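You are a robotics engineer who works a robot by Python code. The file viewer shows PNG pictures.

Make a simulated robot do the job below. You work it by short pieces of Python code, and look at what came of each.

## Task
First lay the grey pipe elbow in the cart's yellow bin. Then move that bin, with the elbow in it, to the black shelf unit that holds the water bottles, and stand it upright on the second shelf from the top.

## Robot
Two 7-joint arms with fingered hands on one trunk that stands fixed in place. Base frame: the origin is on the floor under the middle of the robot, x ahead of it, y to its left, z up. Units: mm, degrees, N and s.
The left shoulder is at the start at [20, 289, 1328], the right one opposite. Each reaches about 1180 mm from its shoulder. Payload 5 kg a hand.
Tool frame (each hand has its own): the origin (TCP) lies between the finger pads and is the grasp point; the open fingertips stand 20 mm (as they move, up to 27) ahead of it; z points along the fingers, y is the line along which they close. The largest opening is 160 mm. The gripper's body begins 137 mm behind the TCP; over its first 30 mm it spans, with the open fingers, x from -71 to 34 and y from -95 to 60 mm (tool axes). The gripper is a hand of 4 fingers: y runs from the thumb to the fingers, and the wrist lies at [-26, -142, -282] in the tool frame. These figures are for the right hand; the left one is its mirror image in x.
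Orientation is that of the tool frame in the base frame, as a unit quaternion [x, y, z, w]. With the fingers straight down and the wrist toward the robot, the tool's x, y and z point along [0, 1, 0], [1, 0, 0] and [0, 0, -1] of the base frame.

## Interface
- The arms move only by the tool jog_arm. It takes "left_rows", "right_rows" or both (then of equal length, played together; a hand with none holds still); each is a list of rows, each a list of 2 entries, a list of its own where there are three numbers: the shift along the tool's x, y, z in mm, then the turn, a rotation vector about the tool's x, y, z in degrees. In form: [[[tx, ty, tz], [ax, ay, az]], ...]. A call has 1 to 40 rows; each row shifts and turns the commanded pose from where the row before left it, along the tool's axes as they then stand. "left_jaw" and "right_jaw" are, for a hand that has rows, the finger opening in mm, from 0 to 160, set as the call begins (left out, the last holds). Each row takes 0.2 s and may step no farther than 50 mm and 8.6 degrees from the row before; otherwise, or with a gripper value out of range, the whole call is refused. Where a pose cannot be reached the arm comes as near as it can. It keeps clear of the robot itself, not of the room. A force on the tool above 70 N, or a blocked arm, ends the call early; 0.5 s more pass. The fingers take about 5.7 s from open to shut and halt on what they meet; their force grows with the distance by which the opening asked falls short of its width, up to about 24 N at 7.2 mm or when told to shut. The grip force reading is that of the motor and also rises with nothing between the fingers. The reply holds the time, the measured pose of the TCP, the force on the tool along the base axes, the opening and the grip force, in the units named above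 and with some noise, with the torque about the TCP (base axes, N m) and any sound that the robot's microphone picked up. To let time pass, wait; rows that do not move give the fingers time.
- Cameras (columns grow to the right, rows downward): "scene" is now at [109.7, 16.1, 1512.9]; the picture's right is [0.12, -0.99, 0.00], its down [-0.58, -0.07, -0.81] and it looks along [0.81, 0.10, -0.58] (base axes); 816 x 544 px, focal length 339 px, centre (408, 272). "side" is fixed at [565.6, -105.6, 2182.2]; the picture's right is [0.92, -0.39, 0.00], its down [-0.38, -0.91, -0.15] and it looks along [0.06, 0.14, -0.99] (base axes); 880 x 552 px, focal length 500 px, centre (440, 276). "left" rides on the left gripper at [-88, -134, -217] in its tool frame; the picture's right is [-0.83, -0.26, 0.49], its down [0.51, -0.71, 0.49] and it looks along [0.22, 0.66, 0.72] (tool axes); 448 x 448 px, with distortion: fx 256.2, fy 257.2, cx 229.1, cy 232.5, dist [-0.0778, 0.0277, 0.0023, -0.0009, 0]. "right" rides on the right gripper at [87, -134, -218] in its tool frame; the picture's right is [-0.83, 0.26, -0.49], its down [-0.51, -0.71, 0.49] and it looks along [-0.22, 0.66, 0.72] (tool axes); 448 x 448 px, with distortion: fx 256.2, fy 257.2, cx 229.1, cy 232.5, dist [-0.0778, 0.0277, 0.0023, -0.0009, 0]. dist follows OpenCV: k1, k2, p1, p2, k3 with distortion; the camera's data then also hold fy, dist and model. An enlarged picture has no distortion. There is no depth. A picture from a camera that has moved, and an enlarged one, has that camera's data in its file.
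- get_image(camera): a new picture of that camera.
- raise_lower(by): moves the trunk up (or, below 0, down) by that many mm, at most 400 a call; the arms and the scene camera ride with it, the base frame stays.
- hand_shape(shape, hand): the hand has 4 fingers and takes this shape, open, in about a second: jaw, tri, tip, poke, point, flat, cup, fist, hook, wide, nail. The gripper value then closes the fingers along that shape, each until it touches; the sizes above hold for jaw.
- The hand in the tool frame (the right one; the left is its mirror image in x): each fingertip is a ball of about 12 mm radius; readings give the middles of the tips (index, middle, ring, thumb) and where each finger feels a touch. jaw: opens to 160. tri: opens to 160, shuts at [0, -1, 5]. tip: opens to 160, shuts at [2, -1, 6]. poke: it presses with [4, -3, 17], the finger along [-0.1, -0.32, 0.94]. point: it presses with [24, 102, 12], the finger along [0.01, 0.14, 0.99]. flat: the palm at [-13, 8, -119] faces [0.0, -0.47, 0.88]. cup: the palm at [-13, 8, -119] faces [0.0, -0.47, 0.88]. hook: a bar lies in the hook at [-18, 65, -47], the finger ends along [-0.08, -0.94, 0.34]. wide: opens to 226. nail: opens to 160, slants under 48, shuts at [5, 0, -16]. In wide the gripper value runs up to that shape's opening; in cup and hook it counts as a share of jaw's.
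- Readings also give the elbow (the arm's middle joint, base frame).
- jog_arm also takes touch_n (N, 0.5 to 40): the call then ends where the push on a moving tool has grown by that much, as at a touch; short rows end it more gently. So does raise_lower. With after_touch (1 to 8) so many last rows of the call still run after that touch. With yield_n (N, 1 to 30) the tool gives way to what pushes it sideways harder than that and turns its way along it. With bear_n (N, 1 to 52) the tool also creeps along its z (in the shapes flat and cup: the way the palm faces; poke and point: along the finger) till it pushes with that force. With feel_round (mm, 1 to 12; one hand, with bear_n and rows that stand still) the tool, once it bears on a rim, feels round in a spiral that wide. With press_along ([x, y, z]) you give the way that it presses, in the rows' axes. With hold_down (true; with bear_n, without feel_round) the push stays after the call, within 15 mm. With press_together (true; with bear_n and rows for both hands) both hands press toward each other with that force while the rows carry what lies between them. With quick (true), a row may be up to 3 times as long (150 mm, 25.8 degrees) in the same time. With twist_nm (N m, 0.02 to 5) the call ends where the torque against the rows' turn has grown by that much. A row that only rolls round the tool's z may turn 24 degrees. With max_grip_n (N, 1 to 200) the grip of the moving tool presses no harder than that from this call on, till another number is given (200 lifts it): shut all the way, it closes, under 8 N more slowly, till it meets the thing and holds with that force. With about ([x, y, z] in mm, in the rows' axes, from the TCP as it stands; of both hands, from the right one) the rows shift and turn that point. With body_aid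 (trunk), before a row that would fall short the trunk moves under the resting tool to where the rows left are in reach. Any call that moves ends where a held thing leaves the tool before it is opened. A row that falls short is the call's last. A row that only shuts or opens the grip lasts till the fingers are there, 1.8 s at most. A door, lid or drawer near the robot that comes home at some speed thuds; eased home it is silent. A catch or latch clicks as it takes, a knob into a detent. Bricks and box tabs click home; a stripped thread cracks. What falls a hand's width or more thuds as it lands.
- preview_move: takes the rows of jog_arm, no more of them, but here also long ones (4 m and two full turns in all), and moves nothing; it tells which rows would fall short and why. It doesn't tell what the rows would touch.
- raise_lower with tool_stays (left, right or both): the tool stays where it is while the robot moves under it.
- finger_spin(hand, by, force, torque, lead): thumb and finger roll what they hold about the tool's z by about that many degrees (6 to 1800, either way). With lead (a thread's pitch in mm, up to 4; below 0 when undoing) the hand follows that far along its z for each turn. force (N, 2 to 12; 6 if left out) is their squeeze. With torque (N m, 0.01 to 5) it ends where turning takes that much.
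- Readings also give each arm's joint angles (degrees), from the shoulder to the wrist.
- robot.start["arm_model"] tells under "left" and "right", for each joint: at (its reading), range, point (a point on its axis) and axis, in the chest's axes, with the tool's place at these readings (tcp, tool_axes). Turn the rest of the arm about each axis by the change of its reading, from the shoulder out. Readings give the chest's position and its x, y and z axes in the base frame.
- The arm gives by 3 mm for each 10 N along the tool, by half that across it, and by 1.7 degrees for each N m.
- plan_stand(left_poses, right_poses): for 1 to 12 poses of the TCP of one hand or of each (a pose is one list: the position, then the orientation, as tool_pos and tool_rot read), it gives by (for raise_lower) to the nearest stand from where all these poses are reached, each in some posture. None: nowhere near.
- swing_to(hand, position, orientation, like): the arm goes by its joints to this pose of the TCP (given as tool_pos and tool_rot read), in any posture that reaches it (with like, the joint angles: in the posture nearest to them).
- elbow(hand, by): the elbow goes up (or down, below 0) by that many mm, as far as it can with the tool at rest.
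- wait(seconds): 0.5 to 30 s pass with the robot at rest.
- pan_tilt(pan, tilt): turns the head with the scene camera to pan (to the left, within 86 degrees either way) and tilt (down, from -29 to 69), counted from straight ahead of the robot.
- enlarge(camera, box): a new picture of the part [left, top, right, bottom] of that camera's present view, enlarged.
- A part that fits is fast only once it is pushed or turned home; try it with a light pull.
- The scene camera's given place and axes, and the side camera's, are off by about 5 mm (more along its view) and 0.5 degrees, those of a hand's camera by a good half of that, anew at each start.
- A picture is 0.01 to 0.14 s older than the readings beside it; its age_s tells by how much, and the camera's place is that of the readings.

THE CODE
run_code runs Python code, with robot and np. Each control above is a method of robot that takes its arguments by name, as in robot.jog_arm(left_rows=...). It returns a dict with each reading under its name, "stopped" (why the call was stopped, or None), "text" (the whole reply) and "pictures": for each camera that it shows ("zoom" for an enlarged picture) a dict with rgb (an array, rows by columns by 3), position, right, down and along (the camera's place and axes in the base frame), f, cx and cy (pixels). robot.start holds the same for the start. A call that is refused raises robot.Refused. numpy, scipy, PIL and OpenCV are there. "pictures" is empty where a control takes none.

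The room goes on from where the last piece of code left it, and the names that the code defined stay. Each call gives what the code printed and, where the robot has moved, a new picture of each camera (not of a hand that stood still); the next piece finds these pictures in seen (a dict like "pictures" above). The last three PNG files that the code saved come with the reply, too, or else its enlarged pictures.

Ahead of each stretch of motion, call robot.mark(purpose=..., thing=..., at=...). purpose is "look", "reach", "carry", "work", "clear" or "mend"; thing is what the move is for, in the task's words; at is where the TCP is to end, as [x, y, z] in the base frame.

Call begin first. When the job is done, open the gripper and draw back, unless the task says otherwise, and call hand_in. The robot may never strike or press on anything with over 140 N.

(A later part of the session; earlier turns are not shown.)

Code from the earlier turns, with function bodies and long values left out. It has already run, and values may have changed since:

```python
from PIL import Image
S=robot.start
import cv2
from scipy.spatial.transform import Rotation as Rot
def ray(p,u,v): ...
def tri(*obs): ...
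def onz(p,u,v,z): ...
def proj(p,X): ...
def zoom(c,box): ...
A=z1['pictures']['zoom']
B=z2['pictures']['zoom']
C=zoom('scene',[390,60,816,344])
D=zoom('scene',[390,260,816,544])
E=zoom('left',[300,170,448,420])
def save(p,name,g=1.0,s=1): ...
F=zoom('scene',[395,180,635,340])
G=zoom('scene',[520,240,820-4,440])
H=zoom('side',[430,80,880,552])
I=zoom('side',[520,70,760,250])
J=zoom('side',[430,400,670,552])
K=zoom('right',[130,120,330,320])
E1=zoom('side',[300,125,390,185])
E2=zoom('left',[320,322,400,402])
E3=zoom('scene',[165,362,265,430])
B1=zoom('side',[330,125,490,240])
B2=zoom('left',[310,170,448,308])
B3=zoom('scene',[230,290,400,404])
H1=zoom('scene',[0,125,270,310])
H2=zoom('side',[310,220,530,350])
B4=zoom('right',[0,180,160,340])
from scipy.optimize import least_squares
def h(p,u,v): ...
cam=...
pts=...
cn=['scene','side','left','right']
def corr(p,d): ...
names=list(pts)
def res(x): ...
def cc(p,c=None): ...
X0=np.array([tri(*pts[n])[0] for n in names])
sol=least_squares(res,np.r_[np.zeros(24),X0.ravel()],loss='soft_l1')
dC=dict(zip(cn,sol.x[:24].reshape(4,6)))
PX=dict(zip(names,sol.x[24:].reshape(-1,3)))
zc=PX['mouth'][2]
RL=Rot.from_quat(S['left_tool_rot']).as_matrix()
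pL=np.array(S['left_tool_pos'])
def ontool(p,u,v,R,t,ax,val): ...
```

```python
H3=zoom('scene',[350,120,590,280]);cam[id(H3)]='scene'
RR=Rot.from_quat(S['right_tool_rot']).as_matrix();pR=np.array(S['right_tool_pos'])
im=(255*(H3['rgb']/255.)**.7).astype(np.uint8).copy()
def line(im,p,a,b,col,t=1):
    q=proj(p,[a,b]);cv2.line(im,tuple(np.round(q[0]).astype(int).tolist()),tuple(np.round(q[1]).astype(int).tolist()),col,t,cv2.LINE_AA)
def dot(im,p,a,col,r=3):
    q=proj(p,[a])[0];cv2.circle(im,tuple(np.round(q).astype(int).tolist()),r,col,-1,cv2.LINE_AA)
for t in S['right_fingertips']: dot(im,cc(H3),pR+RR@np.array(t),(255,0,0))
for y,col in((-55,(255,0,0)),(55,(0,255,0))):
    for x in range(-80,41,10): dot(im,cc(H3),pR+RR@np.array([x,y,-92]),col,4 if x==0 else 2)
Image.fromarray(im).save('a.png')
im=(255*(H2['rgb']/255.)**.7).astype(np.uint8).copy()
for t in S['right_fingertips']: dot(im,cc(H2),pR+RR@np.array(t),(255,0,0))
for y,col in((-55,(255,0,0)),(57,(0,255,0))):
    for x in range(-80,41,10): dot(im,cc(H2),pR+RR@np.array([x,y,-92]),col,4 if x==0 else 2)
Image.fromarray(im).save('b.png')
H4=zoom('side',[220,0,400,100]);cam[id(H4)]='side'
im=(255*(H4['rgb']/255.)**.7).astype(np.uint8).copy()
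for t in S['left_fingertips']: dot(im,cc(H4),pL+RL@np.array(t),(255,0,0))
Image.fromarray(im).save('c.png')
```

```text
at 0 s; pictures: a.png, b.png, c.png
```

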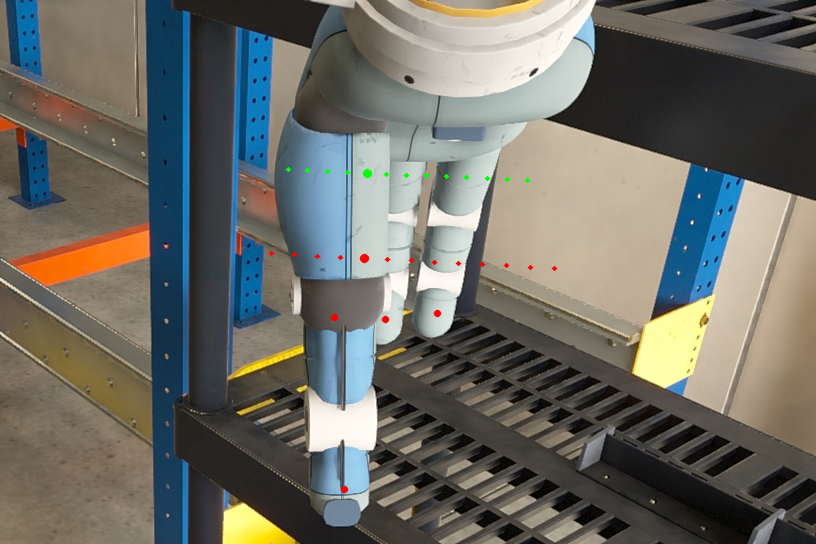

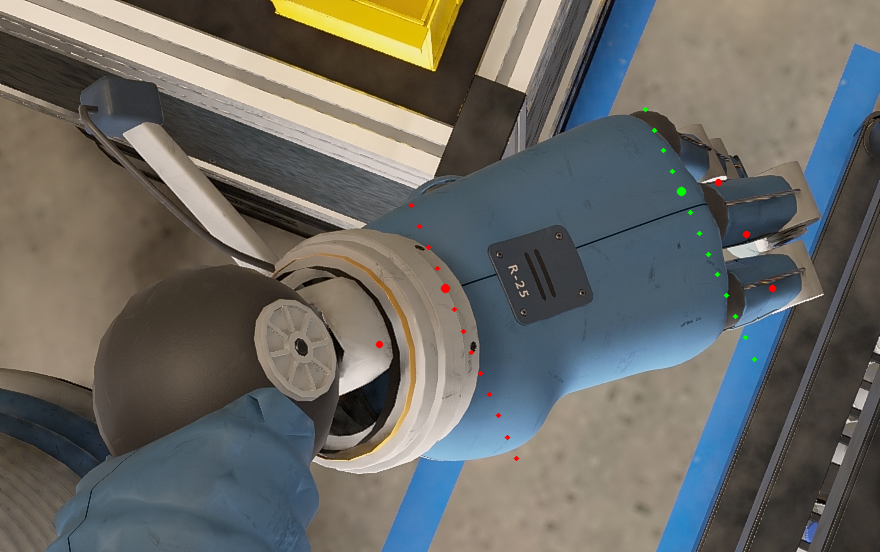

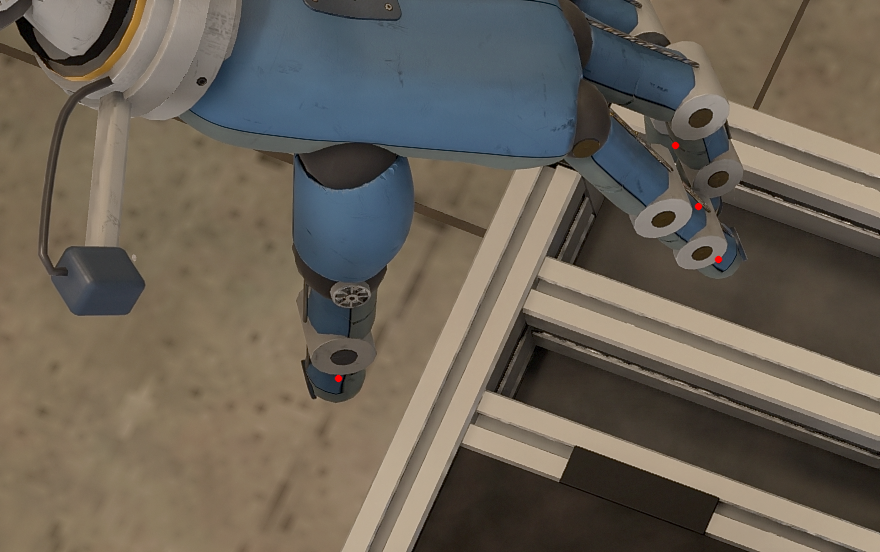

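```python
for n,a,b in [('iPIP',(512,291),(662,219)),('iDIP',(541,329),(701,253)),('mPIP',(497,253),(700,118)),('tIP',(332,452),(343,357)),('tMCP',(322,362),(350,294)),('iMCP',(443,210),(584,148)),('itip',(546,349),(720,256)),('ttip',(322,502),(338,380))]:
    X,e=tri((cc(H1),*a),(cc(H4),*b));print(n,RL.T@(X-pL),e)
pFL=PX['p2FL'];pFR=PX['p2FR']
us=pFL-pFR;us[2]=0;us/=np.linalg.norm(us);ns=np.array([us[1],-us[0],0])
def sh(X): return np.array([-(X-pFL)@us,(X-pFL)@ns,X[2]])
for n,p,uv in [('rail L front',F,(425,266)),('rail mid front',F,(592,354)),('rail R front',G,(478,302)),('edge',F,(34,205)),('edge',F,(500,512)),('edge',G,(5,210)),('edge',G,(400,476)),('edgeS',I,(262,335)),('edgeS',I,(172,548)),('edgeS',J,(243,3)),('edgeS',J,(138,280))]:
    print(n,sh(onz(cc(p),*uv,947)))
def onfront(p,u,v,d=-30):
    o,r=ray(p,u,v);return o+r*(d-(o-pFL)@ns)/(r@ns)
for uv in [(300,204),(735,336),(300,137),(800,252),(30,120)]: print('top beam',sh(onfront(cc(C),*uv)))
def Rh(head,th=0):
    a=np.radians(head);t=np.radians(th);f=np.array([np.cos(a),np.sin(a),0]);up=np.array([0,0,1.])
    y=f*np.cos(t)+up*np.sin(t);z=f*np.sin(t)-up*np.cos(t)
    return np.stack([np.cross(y,z),y,z],1)
def pose(p,R): return [float(v) for v in p]+Rot.from_matrix(R).as_quat().tolist()
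last=dict(S)
def cur(hand): return np.array(last[hand+'_tool_pos'],float),Rot.from_quat(last[hand+'_tool_rot']).as_matrix()
from scipy.spatial.transform import Slerp
def path(start,wps,n=None,vmax=36,wmax=6.5,blend=0):
    W=[start]+list(wps);P=np.array([w[0] for w in W],float);Rs=Rot.from_matrix([w[1] for w in W])
    seg=[max(np.linalg.norm(P[i+1]-P[i])/vmax,np.degrees((Rs[i].inv()*Rs[i+1]).magnitude())/wmax,1e-3) for i in range(len(W)-1)]
    T=np.r_[0,np.cumsum(seg)];tt=np.linspace(0,T[-1],801)
    PP=np.stack([np.interp(tt,T,P[:,k]) for k in range(3)],1);RV=(Rs[0].inv()*Slerp(T,Rs)(np.clip(tt,0,T[-1]))).as_rotvec()
    Q=np.c_[PP,RV]
    k=int(blend/vmax/T[-1]*800)
    if k>0:
        Qp=np.r_[2*Q[0]-Q[k:0:-1],Q,2*Q[-1]-Q[-2:-k-2:-1]]
        Q=np.stack([np.convolve(Qp[:,j],np.ones(2*k+1)/(2*k+1),'valid') for j in range(6)],1)
    if n is None:n=int(np.ceil(T[-1]*1.3))+1
    x=(np.arange(n)+.5)/n;v=np.minimum(1,np.minimum(x,1-x)/.22);s=np.r_[0,np.cumsum(v)]/v.sum()*T[-1]
    Q=np.stack([np.interp(s,tt,Q[:,j]) for j in range(6)],1)
    return [(q[:3],(Rs[0]*Rot.from_rotvec(q[3:])).as_matrix()) for q in Q]
def torows(ps):
    return [[(a[1].T@(b[0]-a[0])).tolist(),np.degrees(Rot.from_matrix(a[1].T@b[1]).as_rotvec()).tolist()] for a,b in zip(ps[:-1],ps[1:])]
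def rows(hand,wps,**k): return torows(path(cur(hand),wps,**k))
def jog(show=True,**k):
    r=robot.jog_arm(**k);last.update(r)
    if show: print(r['text'])
    return r
Z=[[0,0,0],[0,0,0]]
ub=np.array([.684,.729,0]);nb=np.array([.729,-.684,0]);b0=np.array([597.4,265.8,0]);ez=np.array([0,0,1.])
gE=np.array([528.9,496.5,829]);RE=Rh(-27.8)
pl=b0+108*ub+15.5*nb+832*ez
gB=b0+108*ub-55*nb+872*ez
pS=pFL-300*us+5*ns;pS[2]=1024
print(pl,gB,pS)
print(robot.plan_stand(left_poses=[pose(gE,RE),pose(pl+150*ez,Rh(46.8)),pose(pl,Rh(46.8)),pose(gB,Rh(-43.2,16)),pose(pS,Rh(-45.2,16))])['text'])
print(robot.preview_move(left_rows=torows([cur('left'),(gE+80*ez,RE),(gE,RE),(gE+150*ez,RE),(pl+150*ez,Rh(46.8)),(pl,Rh(46.8)),(pl+130*ez,Rh(46.8)),(gB+90*ez,Rh(-43.2,16)),(gB,Rh(-43.2,16)),(gB+180*ez,Rh(-43.2,16)),(pS,Rh(-45.2,16))]))['text'])
```

```text
iPIP [-24.8  69.  -56.7] [0.9, 0.9]
iDIP [-21.4  82.5 -18.9] [0.7, 0.7]
mPIP [  5.7 100.8 -68.3] [1.0, 1.0]
tIP [-15.4 -84.8 -31.1] [0.9, 0.9]
tMCP [-24.  -68.9 -83. ] [0.6, 0.6]
iMCP [ -28.5   44.  -125.9] [0.6, 0.6]
itip [-9.8 92.1  4.6] [0.1, 0.1]
ttip [ -2.2 -93.9   0.6] [0.8, 0.8]
rail L front [303.7 183.5 947. ]
rail mid front [466.9 185.3 947. ]
rail R front [761.9 180.8 947. ]
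edge [  6.4 -32.4 947. ]
edge [528.3 -26.5 947. ]
edge [465.9 -34.8 947. ]
edge [788.  -33.9 947. ]
edgeS [ -3.2 -31.8 947. ]
edgeS [196.7 -37.2 947. ]
edgeS [599.  -31.6 947. ]
edgeS [787.7 -30.  947. ]
top beam [ 442.5  -30.  1307.4]
top beam [ 766.3  -30.  1307.4]
top beam [ 426.2  -30.  1366. ]
top beam [ 768.   -30.  1365.1]
top beam [   6.7  -30.  1310.2]
[682.6 333.9 832. ] [631.2 382.2 872. ] [ 886.4  -80.9 1024. ]
by: 0.0
every row is in reach
left fingertips at the last pose, as now bent (base frame): [[940.0, -151.0, 1047.0], [962.0, -131.0, 1046.0], [982.0, -110.0, 1052.0], [823.0, -18.0, 998.0]]
at 0 s; pictures: scene, side
```

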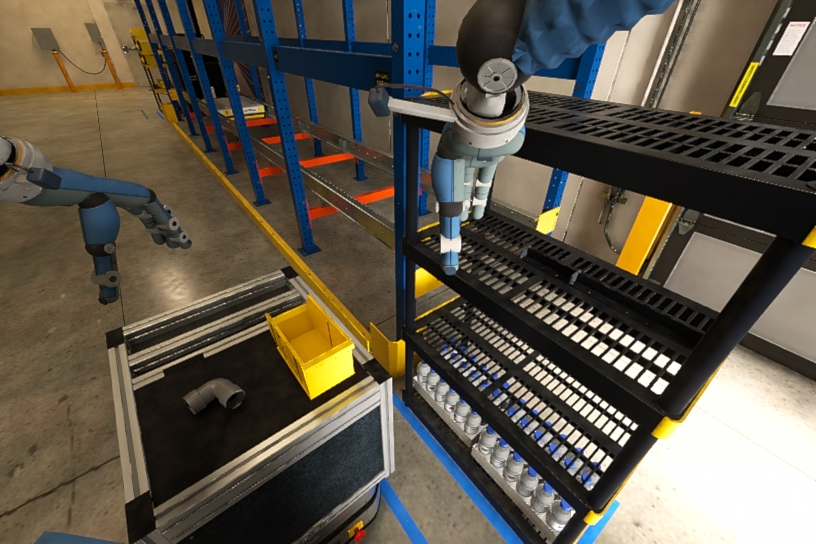

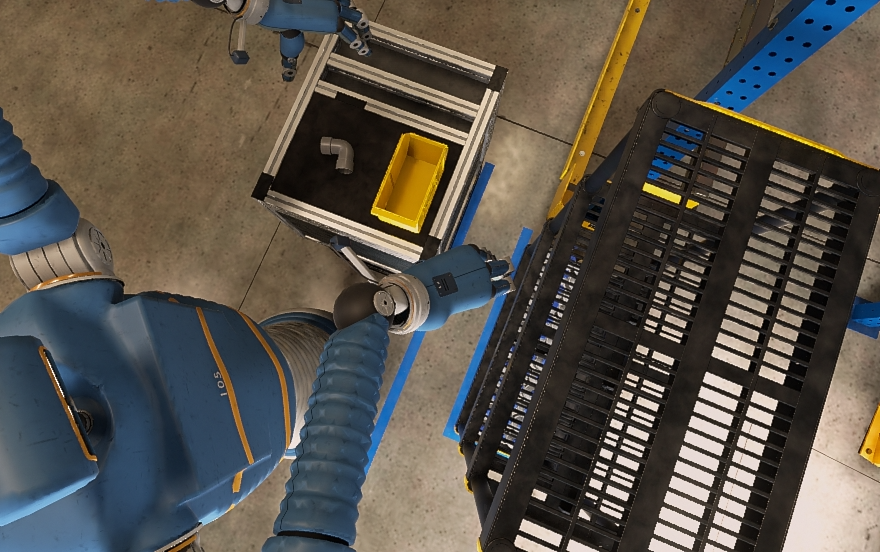

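```python
gE=np.array([528.7,496.1,829.])
robot.mark(purpose='reach',thing='grey pipe elbow',at=gE.tolist())
rw=rows('left',[(gE+110*ez,RE),(gE+62*ez,RE)],blend=45,n=15)
r=jog(left_rows=rw,left_jaw=68)
print(r['pictures'].keys())
L1=zoom('left',[170,290,330,448]);S1=zoom('scene',[130,320,300,434])
cE=np.array([547.2,531,819.7]);aE=np.array([-.468,-.884,0]);bE=np.array([-.884,.468,0])
def tips(hand):
    p,R=cur(hand);return np.array([p+R@np.array(t) for t in last[hand+'_fingertips']])
print('tips a,b,z',[(round((t-cE)@aE,1),round((t-cE)@bE,1),round(t[2],1)) for t in tips('left')])
def up(p,s):
    q=dict(p);q['rgb']=cv2.resize(p['rgb'],None,fx=s,fy=s,interpolation=cv2.INTER_CUBIC)
    for k in('f','cx','cy','fy'):
        if k in q:q[k]=q[k]*s
    return q
def gam(p,g=.7): return (255*(p['rgb']/255.)**g).astype(np.uint8).copy()
for p,n in((up(cc(L1,'left'),2),'a.png'),(cc(S1,'scene'),'b.png')):
    im=gam(p)
    for e1,e2 in((aE,bE),(bE,aE)):
        Q=[cE+i*e1+j*e2 for i,j in((44,-24),(71,-24),(71,24),(44,24))]
        for i in range(4):line(im,p,Q[i],Q[(i+1)%4],(0,255,0))
    for t in tips('left'):
        dot(im,p,t,(255,0,0));dot(im,p,t-62*ez,(255,0,255))
    Image.fromarray(im).save(n)
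```

```text
t: 4.4
left_tool_pos: [525.9, 495.9, 893.7]
left_tool_rot: [0.857, 0.516, -0.001, 0.0]
left_wrist_force: [-0.3, 0.9, 0.0]
left_ft_torque: [-0.01, -0.02, 0.03]
left_finger_gap: 67.4
left_gripper_force: 0.1
left_shape: jaw
left_fingertips: [[-10.6, 45.8, 6.8], [19.1, 47.0, 6.0], [47.8, 47.0, -0.5], [-0.1, -47.8, 4.8]]
left_joint angles: [149.0, 58.0, -13.1, 117.4, -36.7, 0.6, -43.8]
left_elbow: [169.7, 671.4, 1507.5]
right_tool_pos: [635.4, 7.2, 1222.8]
right_tool_rot: [0.707, 0.707, -0.002, 0.001]
right_wrist_force: [-0.9, 0.5, -1.3]
right_ft_torque: [0.02, -0.02, -0.01]
right_finger_gap: 159.6
right_gripper_force: 0.0
right_shape: jaw
right_fingertips: [[10.9, 90.0, 5.7], [-18.4, 92.2, 5.6], [-47.9, 92.5, 0.2], [0.3, -92.9, 2.6]]
right_joint angles: [146.3, 10.1, 49.4, 107.5, 100.1, 50.0, -93.1]
right_elbow: [287.4, -336.7, 1682.1]
left joints allow a turn about the tool's z of: [180.0, -360.0]
trunk travel left (down, up): [-330.0, 360.0]
chest position: [8.6, 3.7, 1326.9]
chest axes: [[1.0, 0.0, -0.006], [0.0, 1.0, -0.0034], [0.006, 0.0034, 1.0]]
head pan, tilt: [7.0, 35.2]
dict_keys([])
tips a,b,z [(np.float64(51.6), np.float64(-43.4), np.float64(886.9)), (np.float64(21.9), np.float64(-44.6), np.float64(887.6)), (np.float64(-6.8), np.float64(-44.6), np.float64(894.1)), (np.float64(41.1), np.float64(50.2), np.float64(888.9))]
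at 4 s; pictures: scene, left, side, a.png, b.png
```

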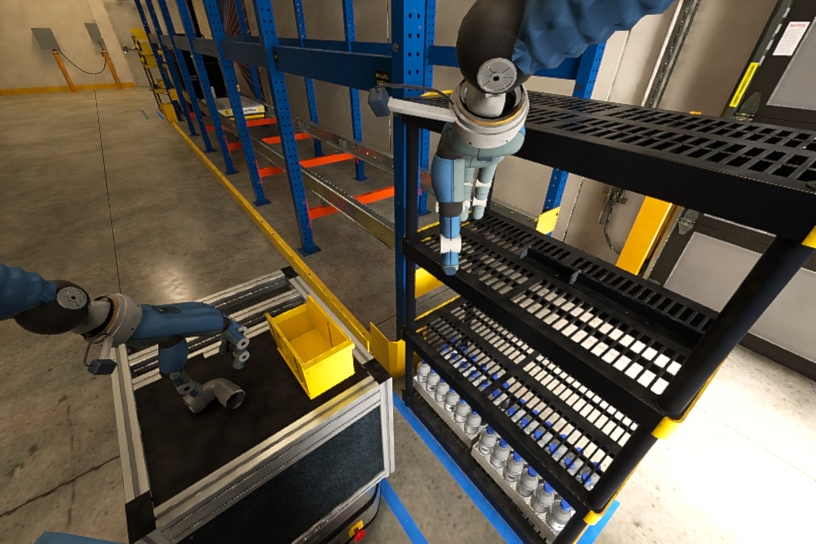

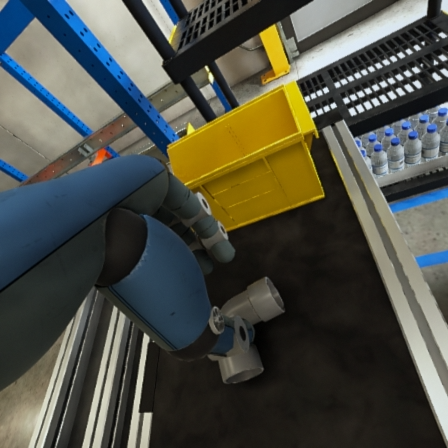

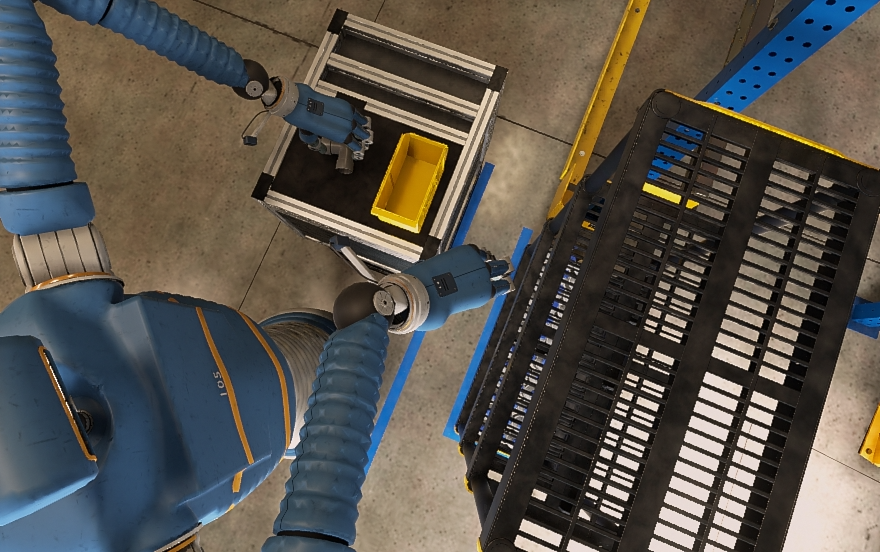

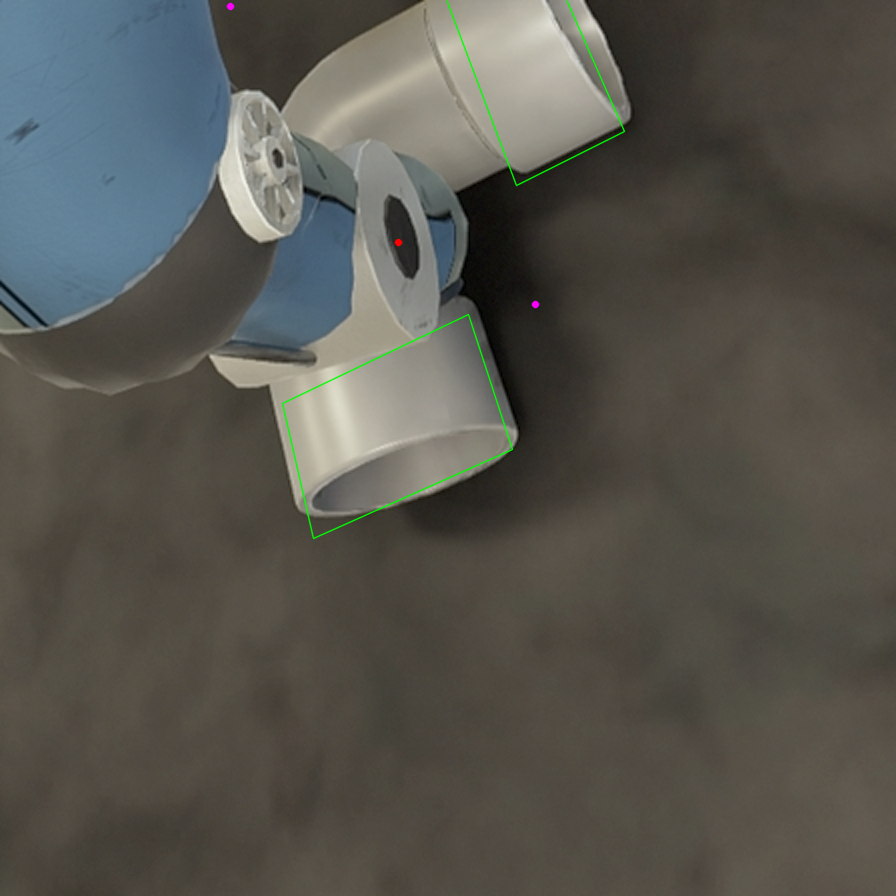

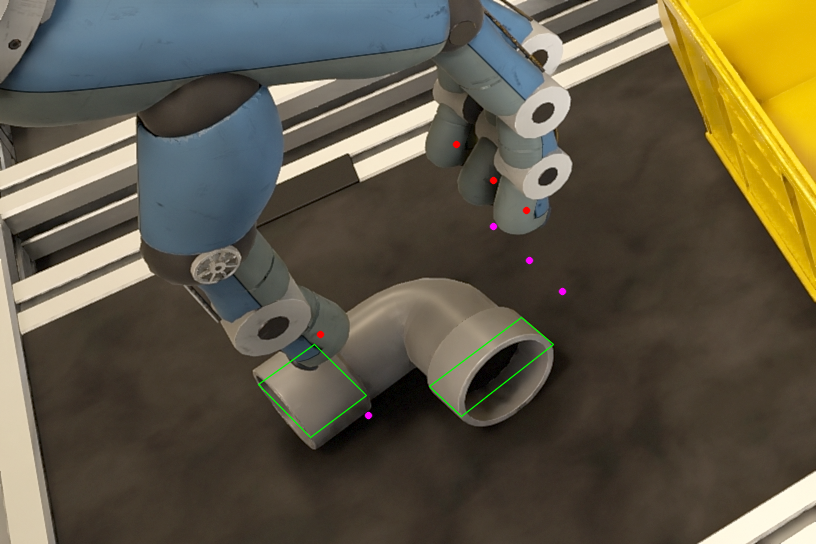

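```python
gE=cE+39.5*aE-2*bE;gE[2]=823.5
robot.mark(purpose='reach',thing='grey pipe elbow',at=gE.tolist())
def brief(r,hand='left'):
    print({k:v for k,v in r.items() if k not in('text','pictures') and not k.startswith('right' if hand=='left' else 'left') and not k.startswith('chest') and not k.startswith('head')})
r=jog(False,left_rows=rows('left',[(gE,RE)],n=7));brief(r)
print('tips a,b,z',np.array([((t-cE)@aE,(t-cE)@bE,t[2]) for t in tips('left')]))
if r['stopped'] is None and np.linalg.norm(r['left_wrist_force'])<4:
    r=jog(False,left_rows=[Z]*3,left_jaw=34);brief(r)
L1=zoom('left',[170,250,330,410]);S1=zoom('scene',[130,320,300,434])
save(L1,'a.png',.7,2);save(S1,'b.png',.7)
```

```text
{'stopped': None, 't': 6.2, 'left_tool_pos': [532.4, 495.5, 822.3], 'left_tool_rot': [0.855, 0.519, 0.001, 0.0], 'left_wrist_force': [-0.5, 0.8, 0.1], 'left_ft_torque': [-0.04, -0.03, 0.01], 'left_finger_gap': 67.4, 'left_gripper_force': 0.1, 'left_shape': 'jaw', 'left_fingertips': [[-10.6, 45.8, 6.8], [19.1, 47.0, 6.0], [47.8, 47.0, -0.5], [-0.1, -47.8, 4.8]], 'left_joint angles': [133.8, 60.5, -3.9, 112.9, -38.1, 5.4, -45.1], 'left_elbow': [201.3, 676.7, 1454.3], "left joints allow a turn about the tool's z of": [180.0, -360.0], 'trunk travel left (down, up)': [-330.0, 360.0]}
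tips a,b,z [[ 48.6 -49.4 815.5]
 [ 18.9 -50.4 816.4]
 [ -9.8 -50.2 822.9]
 [ 38.7  44.3 817.5]]
{'stopped': None, 't': 8.0, 'left_tool_pos': [532.8, 495.1, 822.8], 'left_tool_rot': [0.855, 0.518, 0.002, 0.0], 'left_wrist_force': [0.0, -1.4, 2.7], 'left_mean force': [0.04, -0.15, 0.63], 'left_ft_torque': [0.0, -0.06, -0.02], 'left_finger_gap': 37.6, 'left_gripper_force': 13.7, 'left_shape': 'jaw', 'left_fingertips': [[-10.8, 23.9, 4.6], [19.7, 36.6, 6.8], [48.3, 28.1, 0.1], [-1.9, -28.7, 4.1]], 'left_touch': [[0.4, 22.0, 5.0], [19.2, 26.6, 6.0], [47.6, 18.2, 2.8], [0.3, -17.6, 3.9]], 'left_joint angles': [133.9, 60.6, -3.9, 112.9, -38.2, 5.4, -45.1], 'left_elbow': [201.3, 676.7, 1454.3], "left joints allow a turn about the tool's z of": [180.0, -360.0], 'trunk travel left (down, up)': [-330.0, 360.0]}
at 8 s; pictures: scene, left, side, a.png, b.png
```

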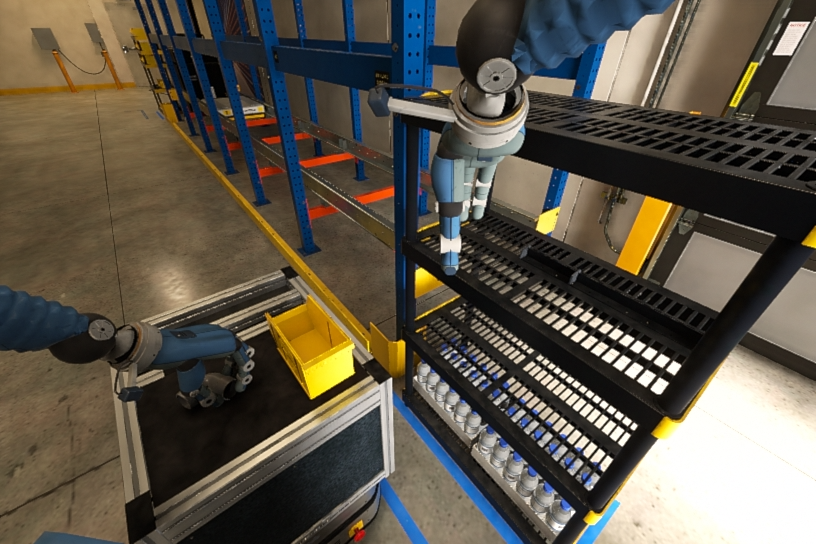

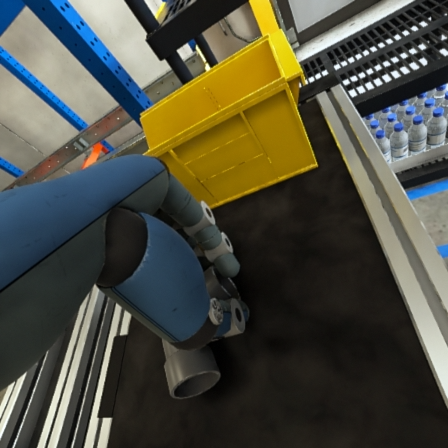

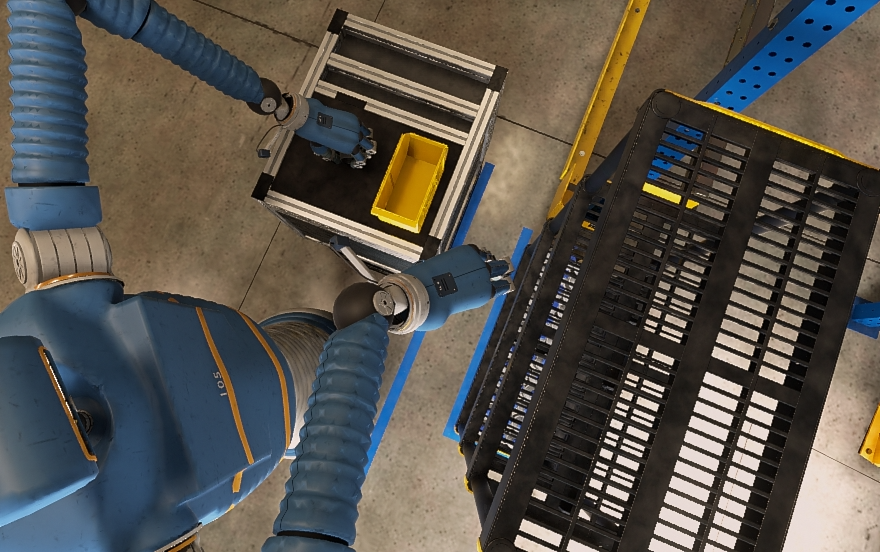

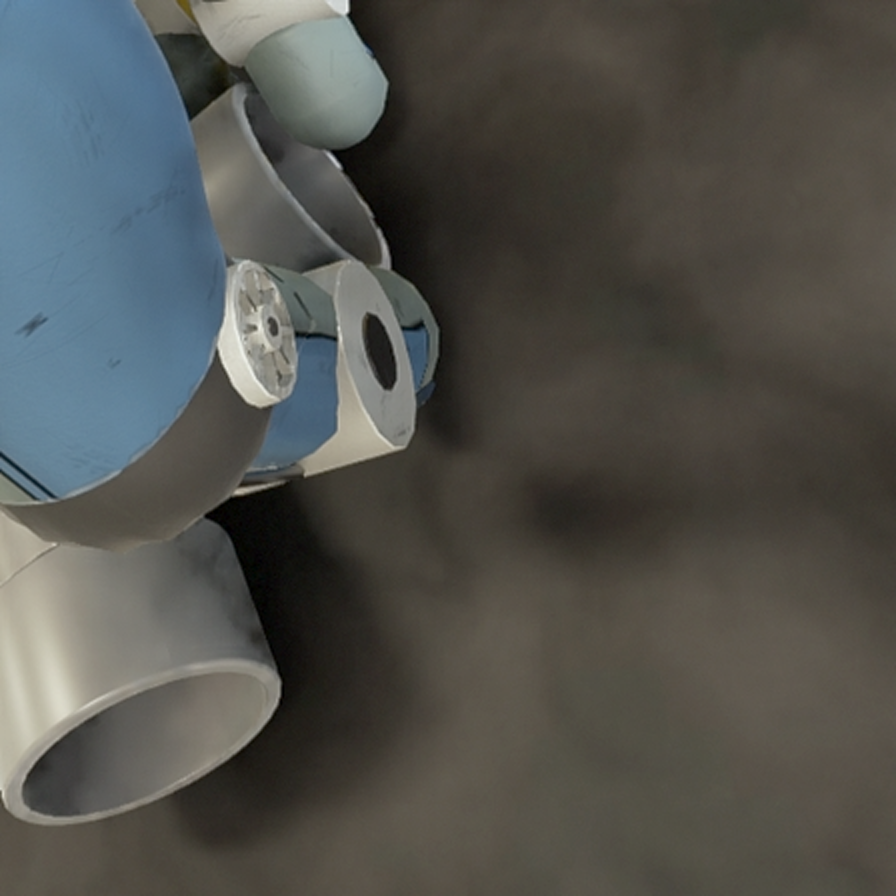

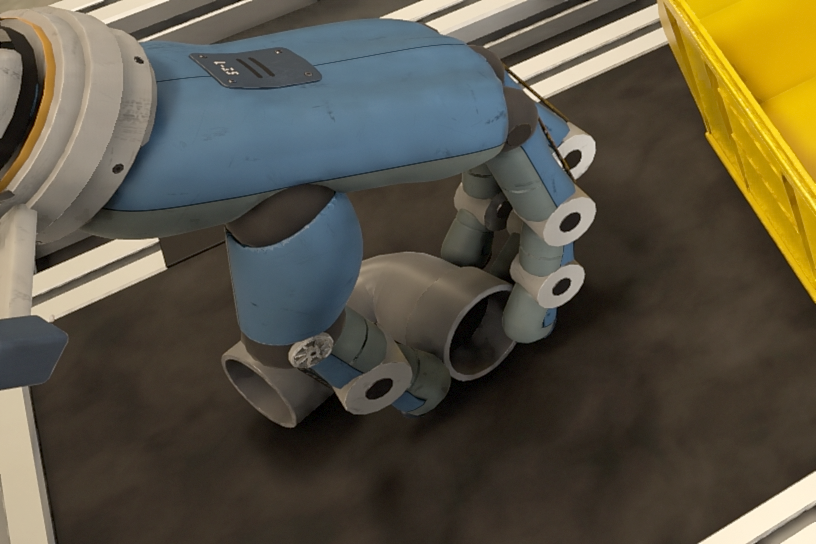

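```python
S2=zoom('side',[290,105,410,185]);L2=zoom('left',[130,260,290,420])
save(S2,'a.png',.6);save(L2,'b.png',.6,2)
mA,e=tri((cc(S1,'scene'),483,332),(cc(L1,'left'),311/2,178/2));print(mA,e)
mB,e=tri((cc(S1,'scene'),260,391),(cc(L1,'left'),142/2,742/2));print(mB,e)
for m in(mA,mB):print((m-cE)@aE,(m-cE)@bE)
print(np.linalg.norm(mA-mB))
```

```text
[534.1 490.7 825.9] [0.6, 0.6]
[489.9 576.8 826.7] [1.1, 1.1]
41.77869560662447 -7.273978071882426
-13.671448041164343 72.0812681925574
96.78968098267876
at 8 s; pictures: a.png, b.png
```

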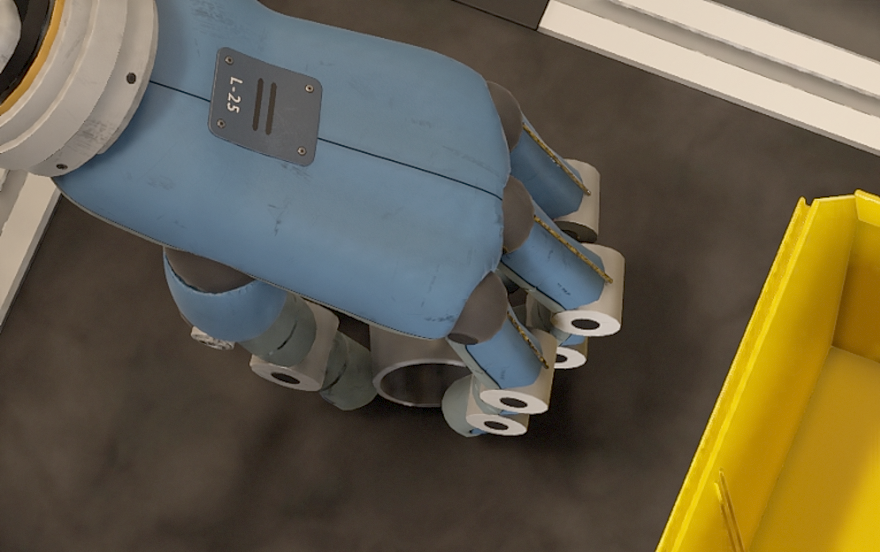

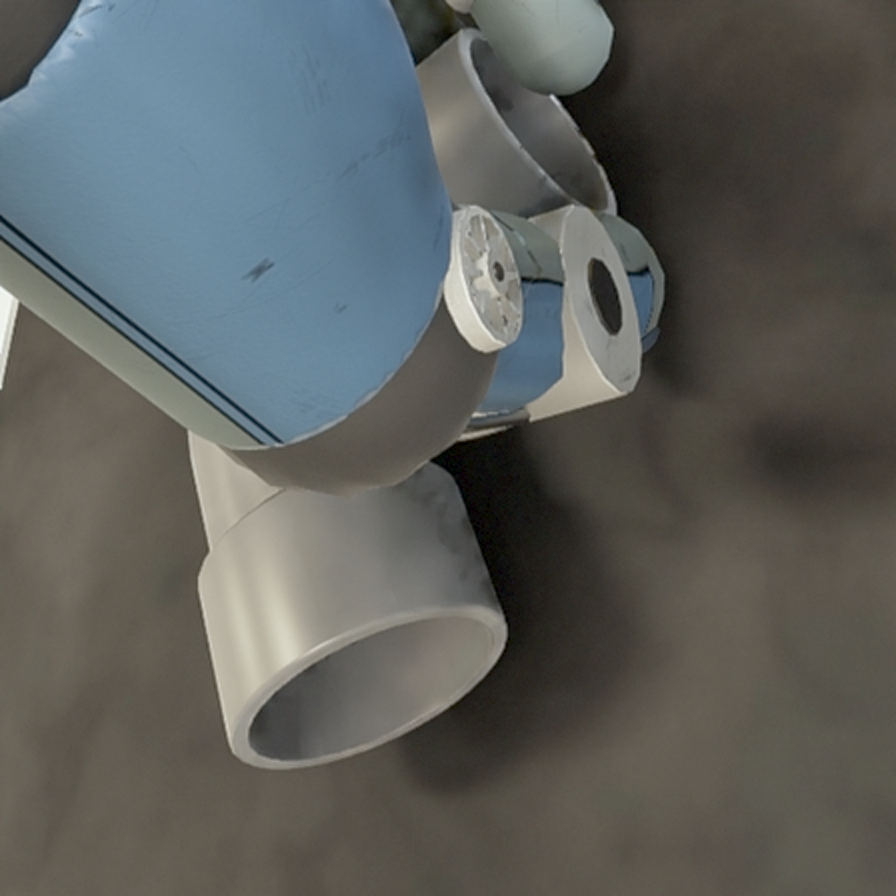

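```python
p,R=cur('left')
Rn=R@Rot.from_euler('z',-5,degrees=True).as_matrix()@Rot.from_euler('y',-4,degrees=True).as_matrix()
pn=p+R@np.array([18.5,3.1,-0.5])
robot.mark(purpose='mend',thing='grey pipe elbow',at=pn.tolist())
r=jog(False,left_rows=[Z],left_jaw=68);brief(r)
La=zoom('left',[130,260,290,420])
r=jog(False,left_rows=torows(path((p,R),[(pn,Rn)],n=5)));brief(r);print(pn)
L2=zoom('left',[130,260,290,420]);S1=zoom('scene',[130,320,300,434])
save(La,'c.png',.6,1);save(L2,'a.png',.6,2);save(S1,'b.png',.7)
```

```text
{'stopped': None, 't': 9.4, 'left_tool_pos': [532.6, 495.4, 822.0], 'left_tool_rot': [0.855, 0.519, 0.001, -0.001], 'left_wrist_force': [0.5, 0.0, -0.5], 'left_mean force': [-0.06, -0.29, 0.7], 'left_ft_torque': [0.0, -0.01, 0.0], 'left_finger_gap': 68.3, 'left_gripper_force': 0.2, 'left_shape': 'jaw', 'left_fingertips': [[-11.3, 46.1, 6.5], [18.7, 47.0, 6.4], [47.9, 46.7, 0.6], [-0.4, -46.6, 4.0]], 'left_joint angles': [133.8, 60.6, -3.8, 112.9, -38.2, 5.4, -45.1], 'left_elbow': [201.3, 676.7, 1454.3], "left joints allow a turn about the tool's z of": [180.0, -360.0], 'trunk travel left (down, up)': [-330.0, 360.0]}
{'stopped': None, 't': 10.8, 'left_tool_pos': [542.4, 511.0, 825.4], 'left_tool_rot': [0.832, 0.553, -0.028, 0.019], 'left_wrist_force': [-0.5, 1.6, 0.2], 'left_ft_torque': [0.04, -0.01, -0.01], 'left_finger_gap': 68.7, 'left_gripper_force': 0.0, 'left_shape': 'jaw', 'left_fingertips': [[-11.3, 46.1, 6.5], [18.7, 47.0, 6.4], [47.9, 46.7, 0.6], [-0.4, -46.6, 4.0]], 'left_joint angles': [133.6, 64.1, -1.4, 109.1, -36.7, 0.4, -43.0], 'left_elbow': [184.5, 692.2, 1440.1], "left joints allow a turn about the tool's z of": [170.0, -360.0], 'trunk travel left (down, up)': [-330.0, 360.0]}
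[544.1 510.1 823.4]
at 11 s; pictures: scene, left, side, c.png, a.png, b.png
```

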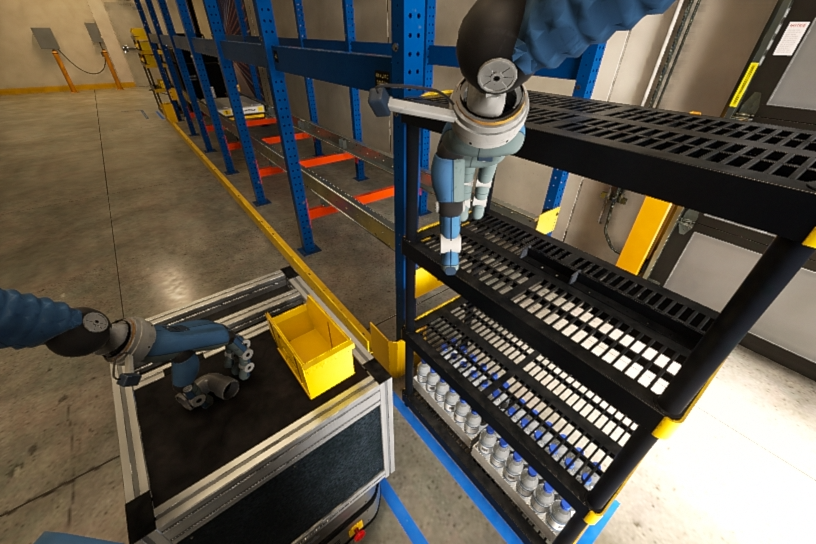

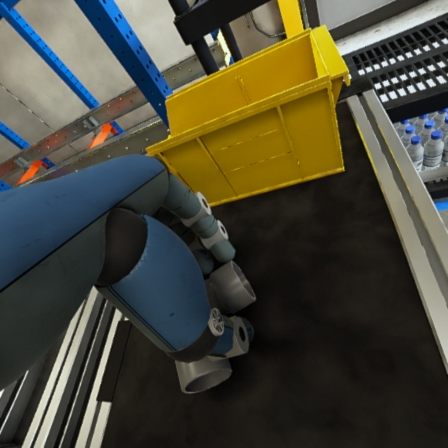

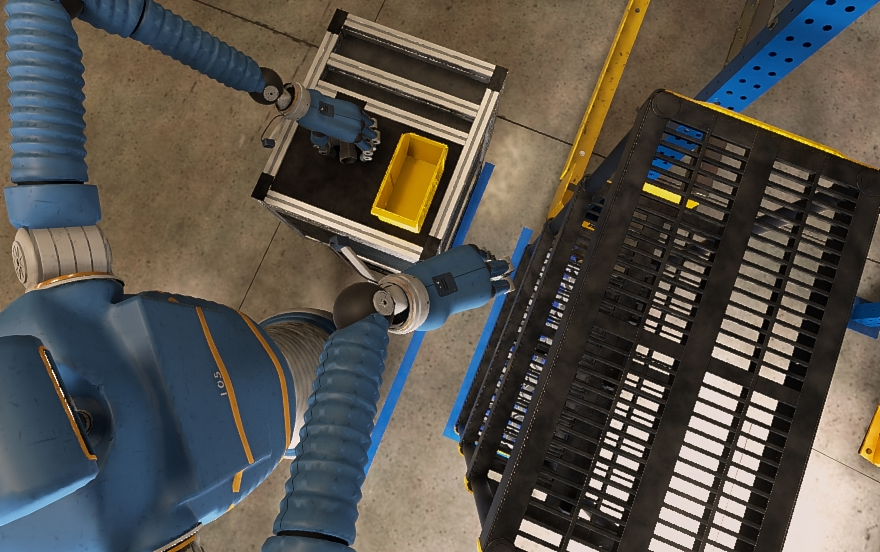

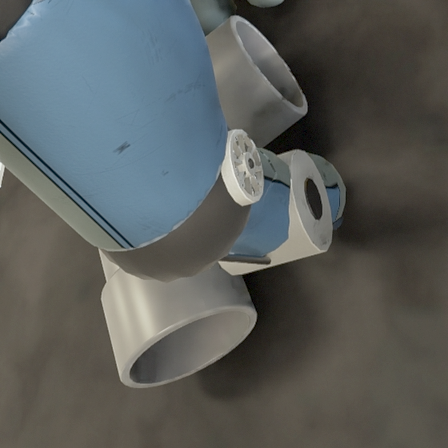

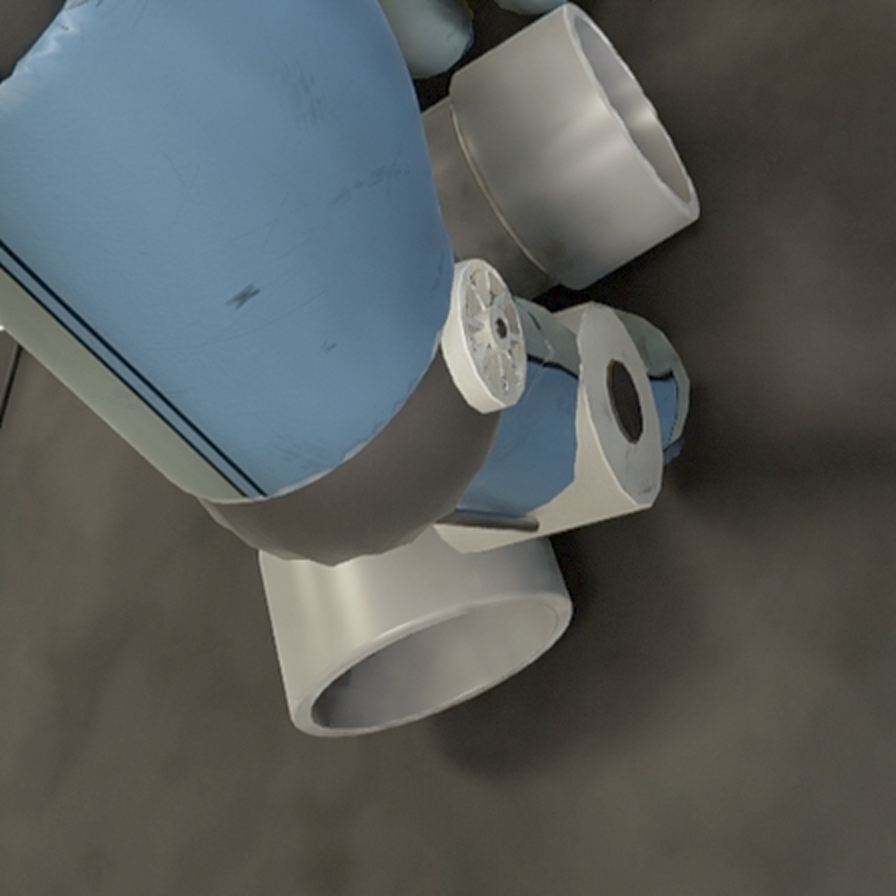

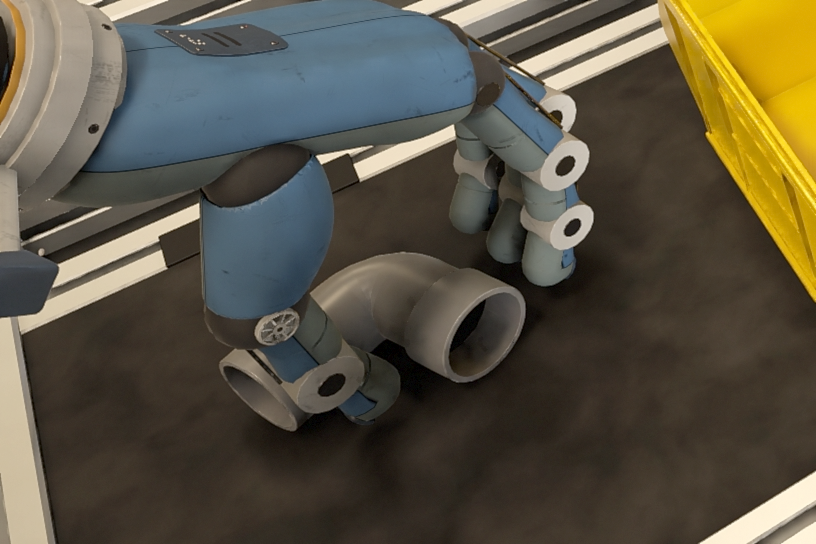

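```python
r=jog(False,left_rows=[[[0,0,1.5],[0,0,0]],Z,Z],left_jaw=35);brief(r)
L2=zoom('left',[130,260,290,420]);S1=zoom('scene',[130,320,300,434])
save(L2,'a.png',.6,2);save(S1,'b.png',.7)
```

```text
{'stopped': None, 't': 11.9, 'left_tool_pos': [544.0, 510.9, 822.5], 'left_tool_rot': [0.832, 0.553, -0.027, 0.02], 'left_wrist_force': [-0.1, 0.1, -0.2], 'left_mean force': [-0.2, 0.03, 0.3], 'left_ft_torque': [0.02, 0.02, 0.0], 'left_finger_gap': 44.4, 'left_gripper_force': 24.2, 'left_shape': 'jaw', 'left_fingertips': [[-9.8, 35.4, 6.5], [19.0, 31.2, 5.1], [47.8, 29.9, -0.1], [1.4, -32.4, 3.1]], 'left_touch': [[-10.6, 25.1, 6.0], [18.6, 20.6, 3.2], None, [1.1, -22.0, 4.2]], 'left_joint angles': [133.2, 64.2, -1.1, 109.0, -36.7, 0.7, -43.1], 'left_elbow': [184.7, 690.3, 1436.2], "left joints allow a turn about the tool's z of": [170.0, -360.0], 'trunk travel left (down, up)': [-330.0, 360.0]}
at 12 s; pictures: scene, left, side, a.png, b.png
```

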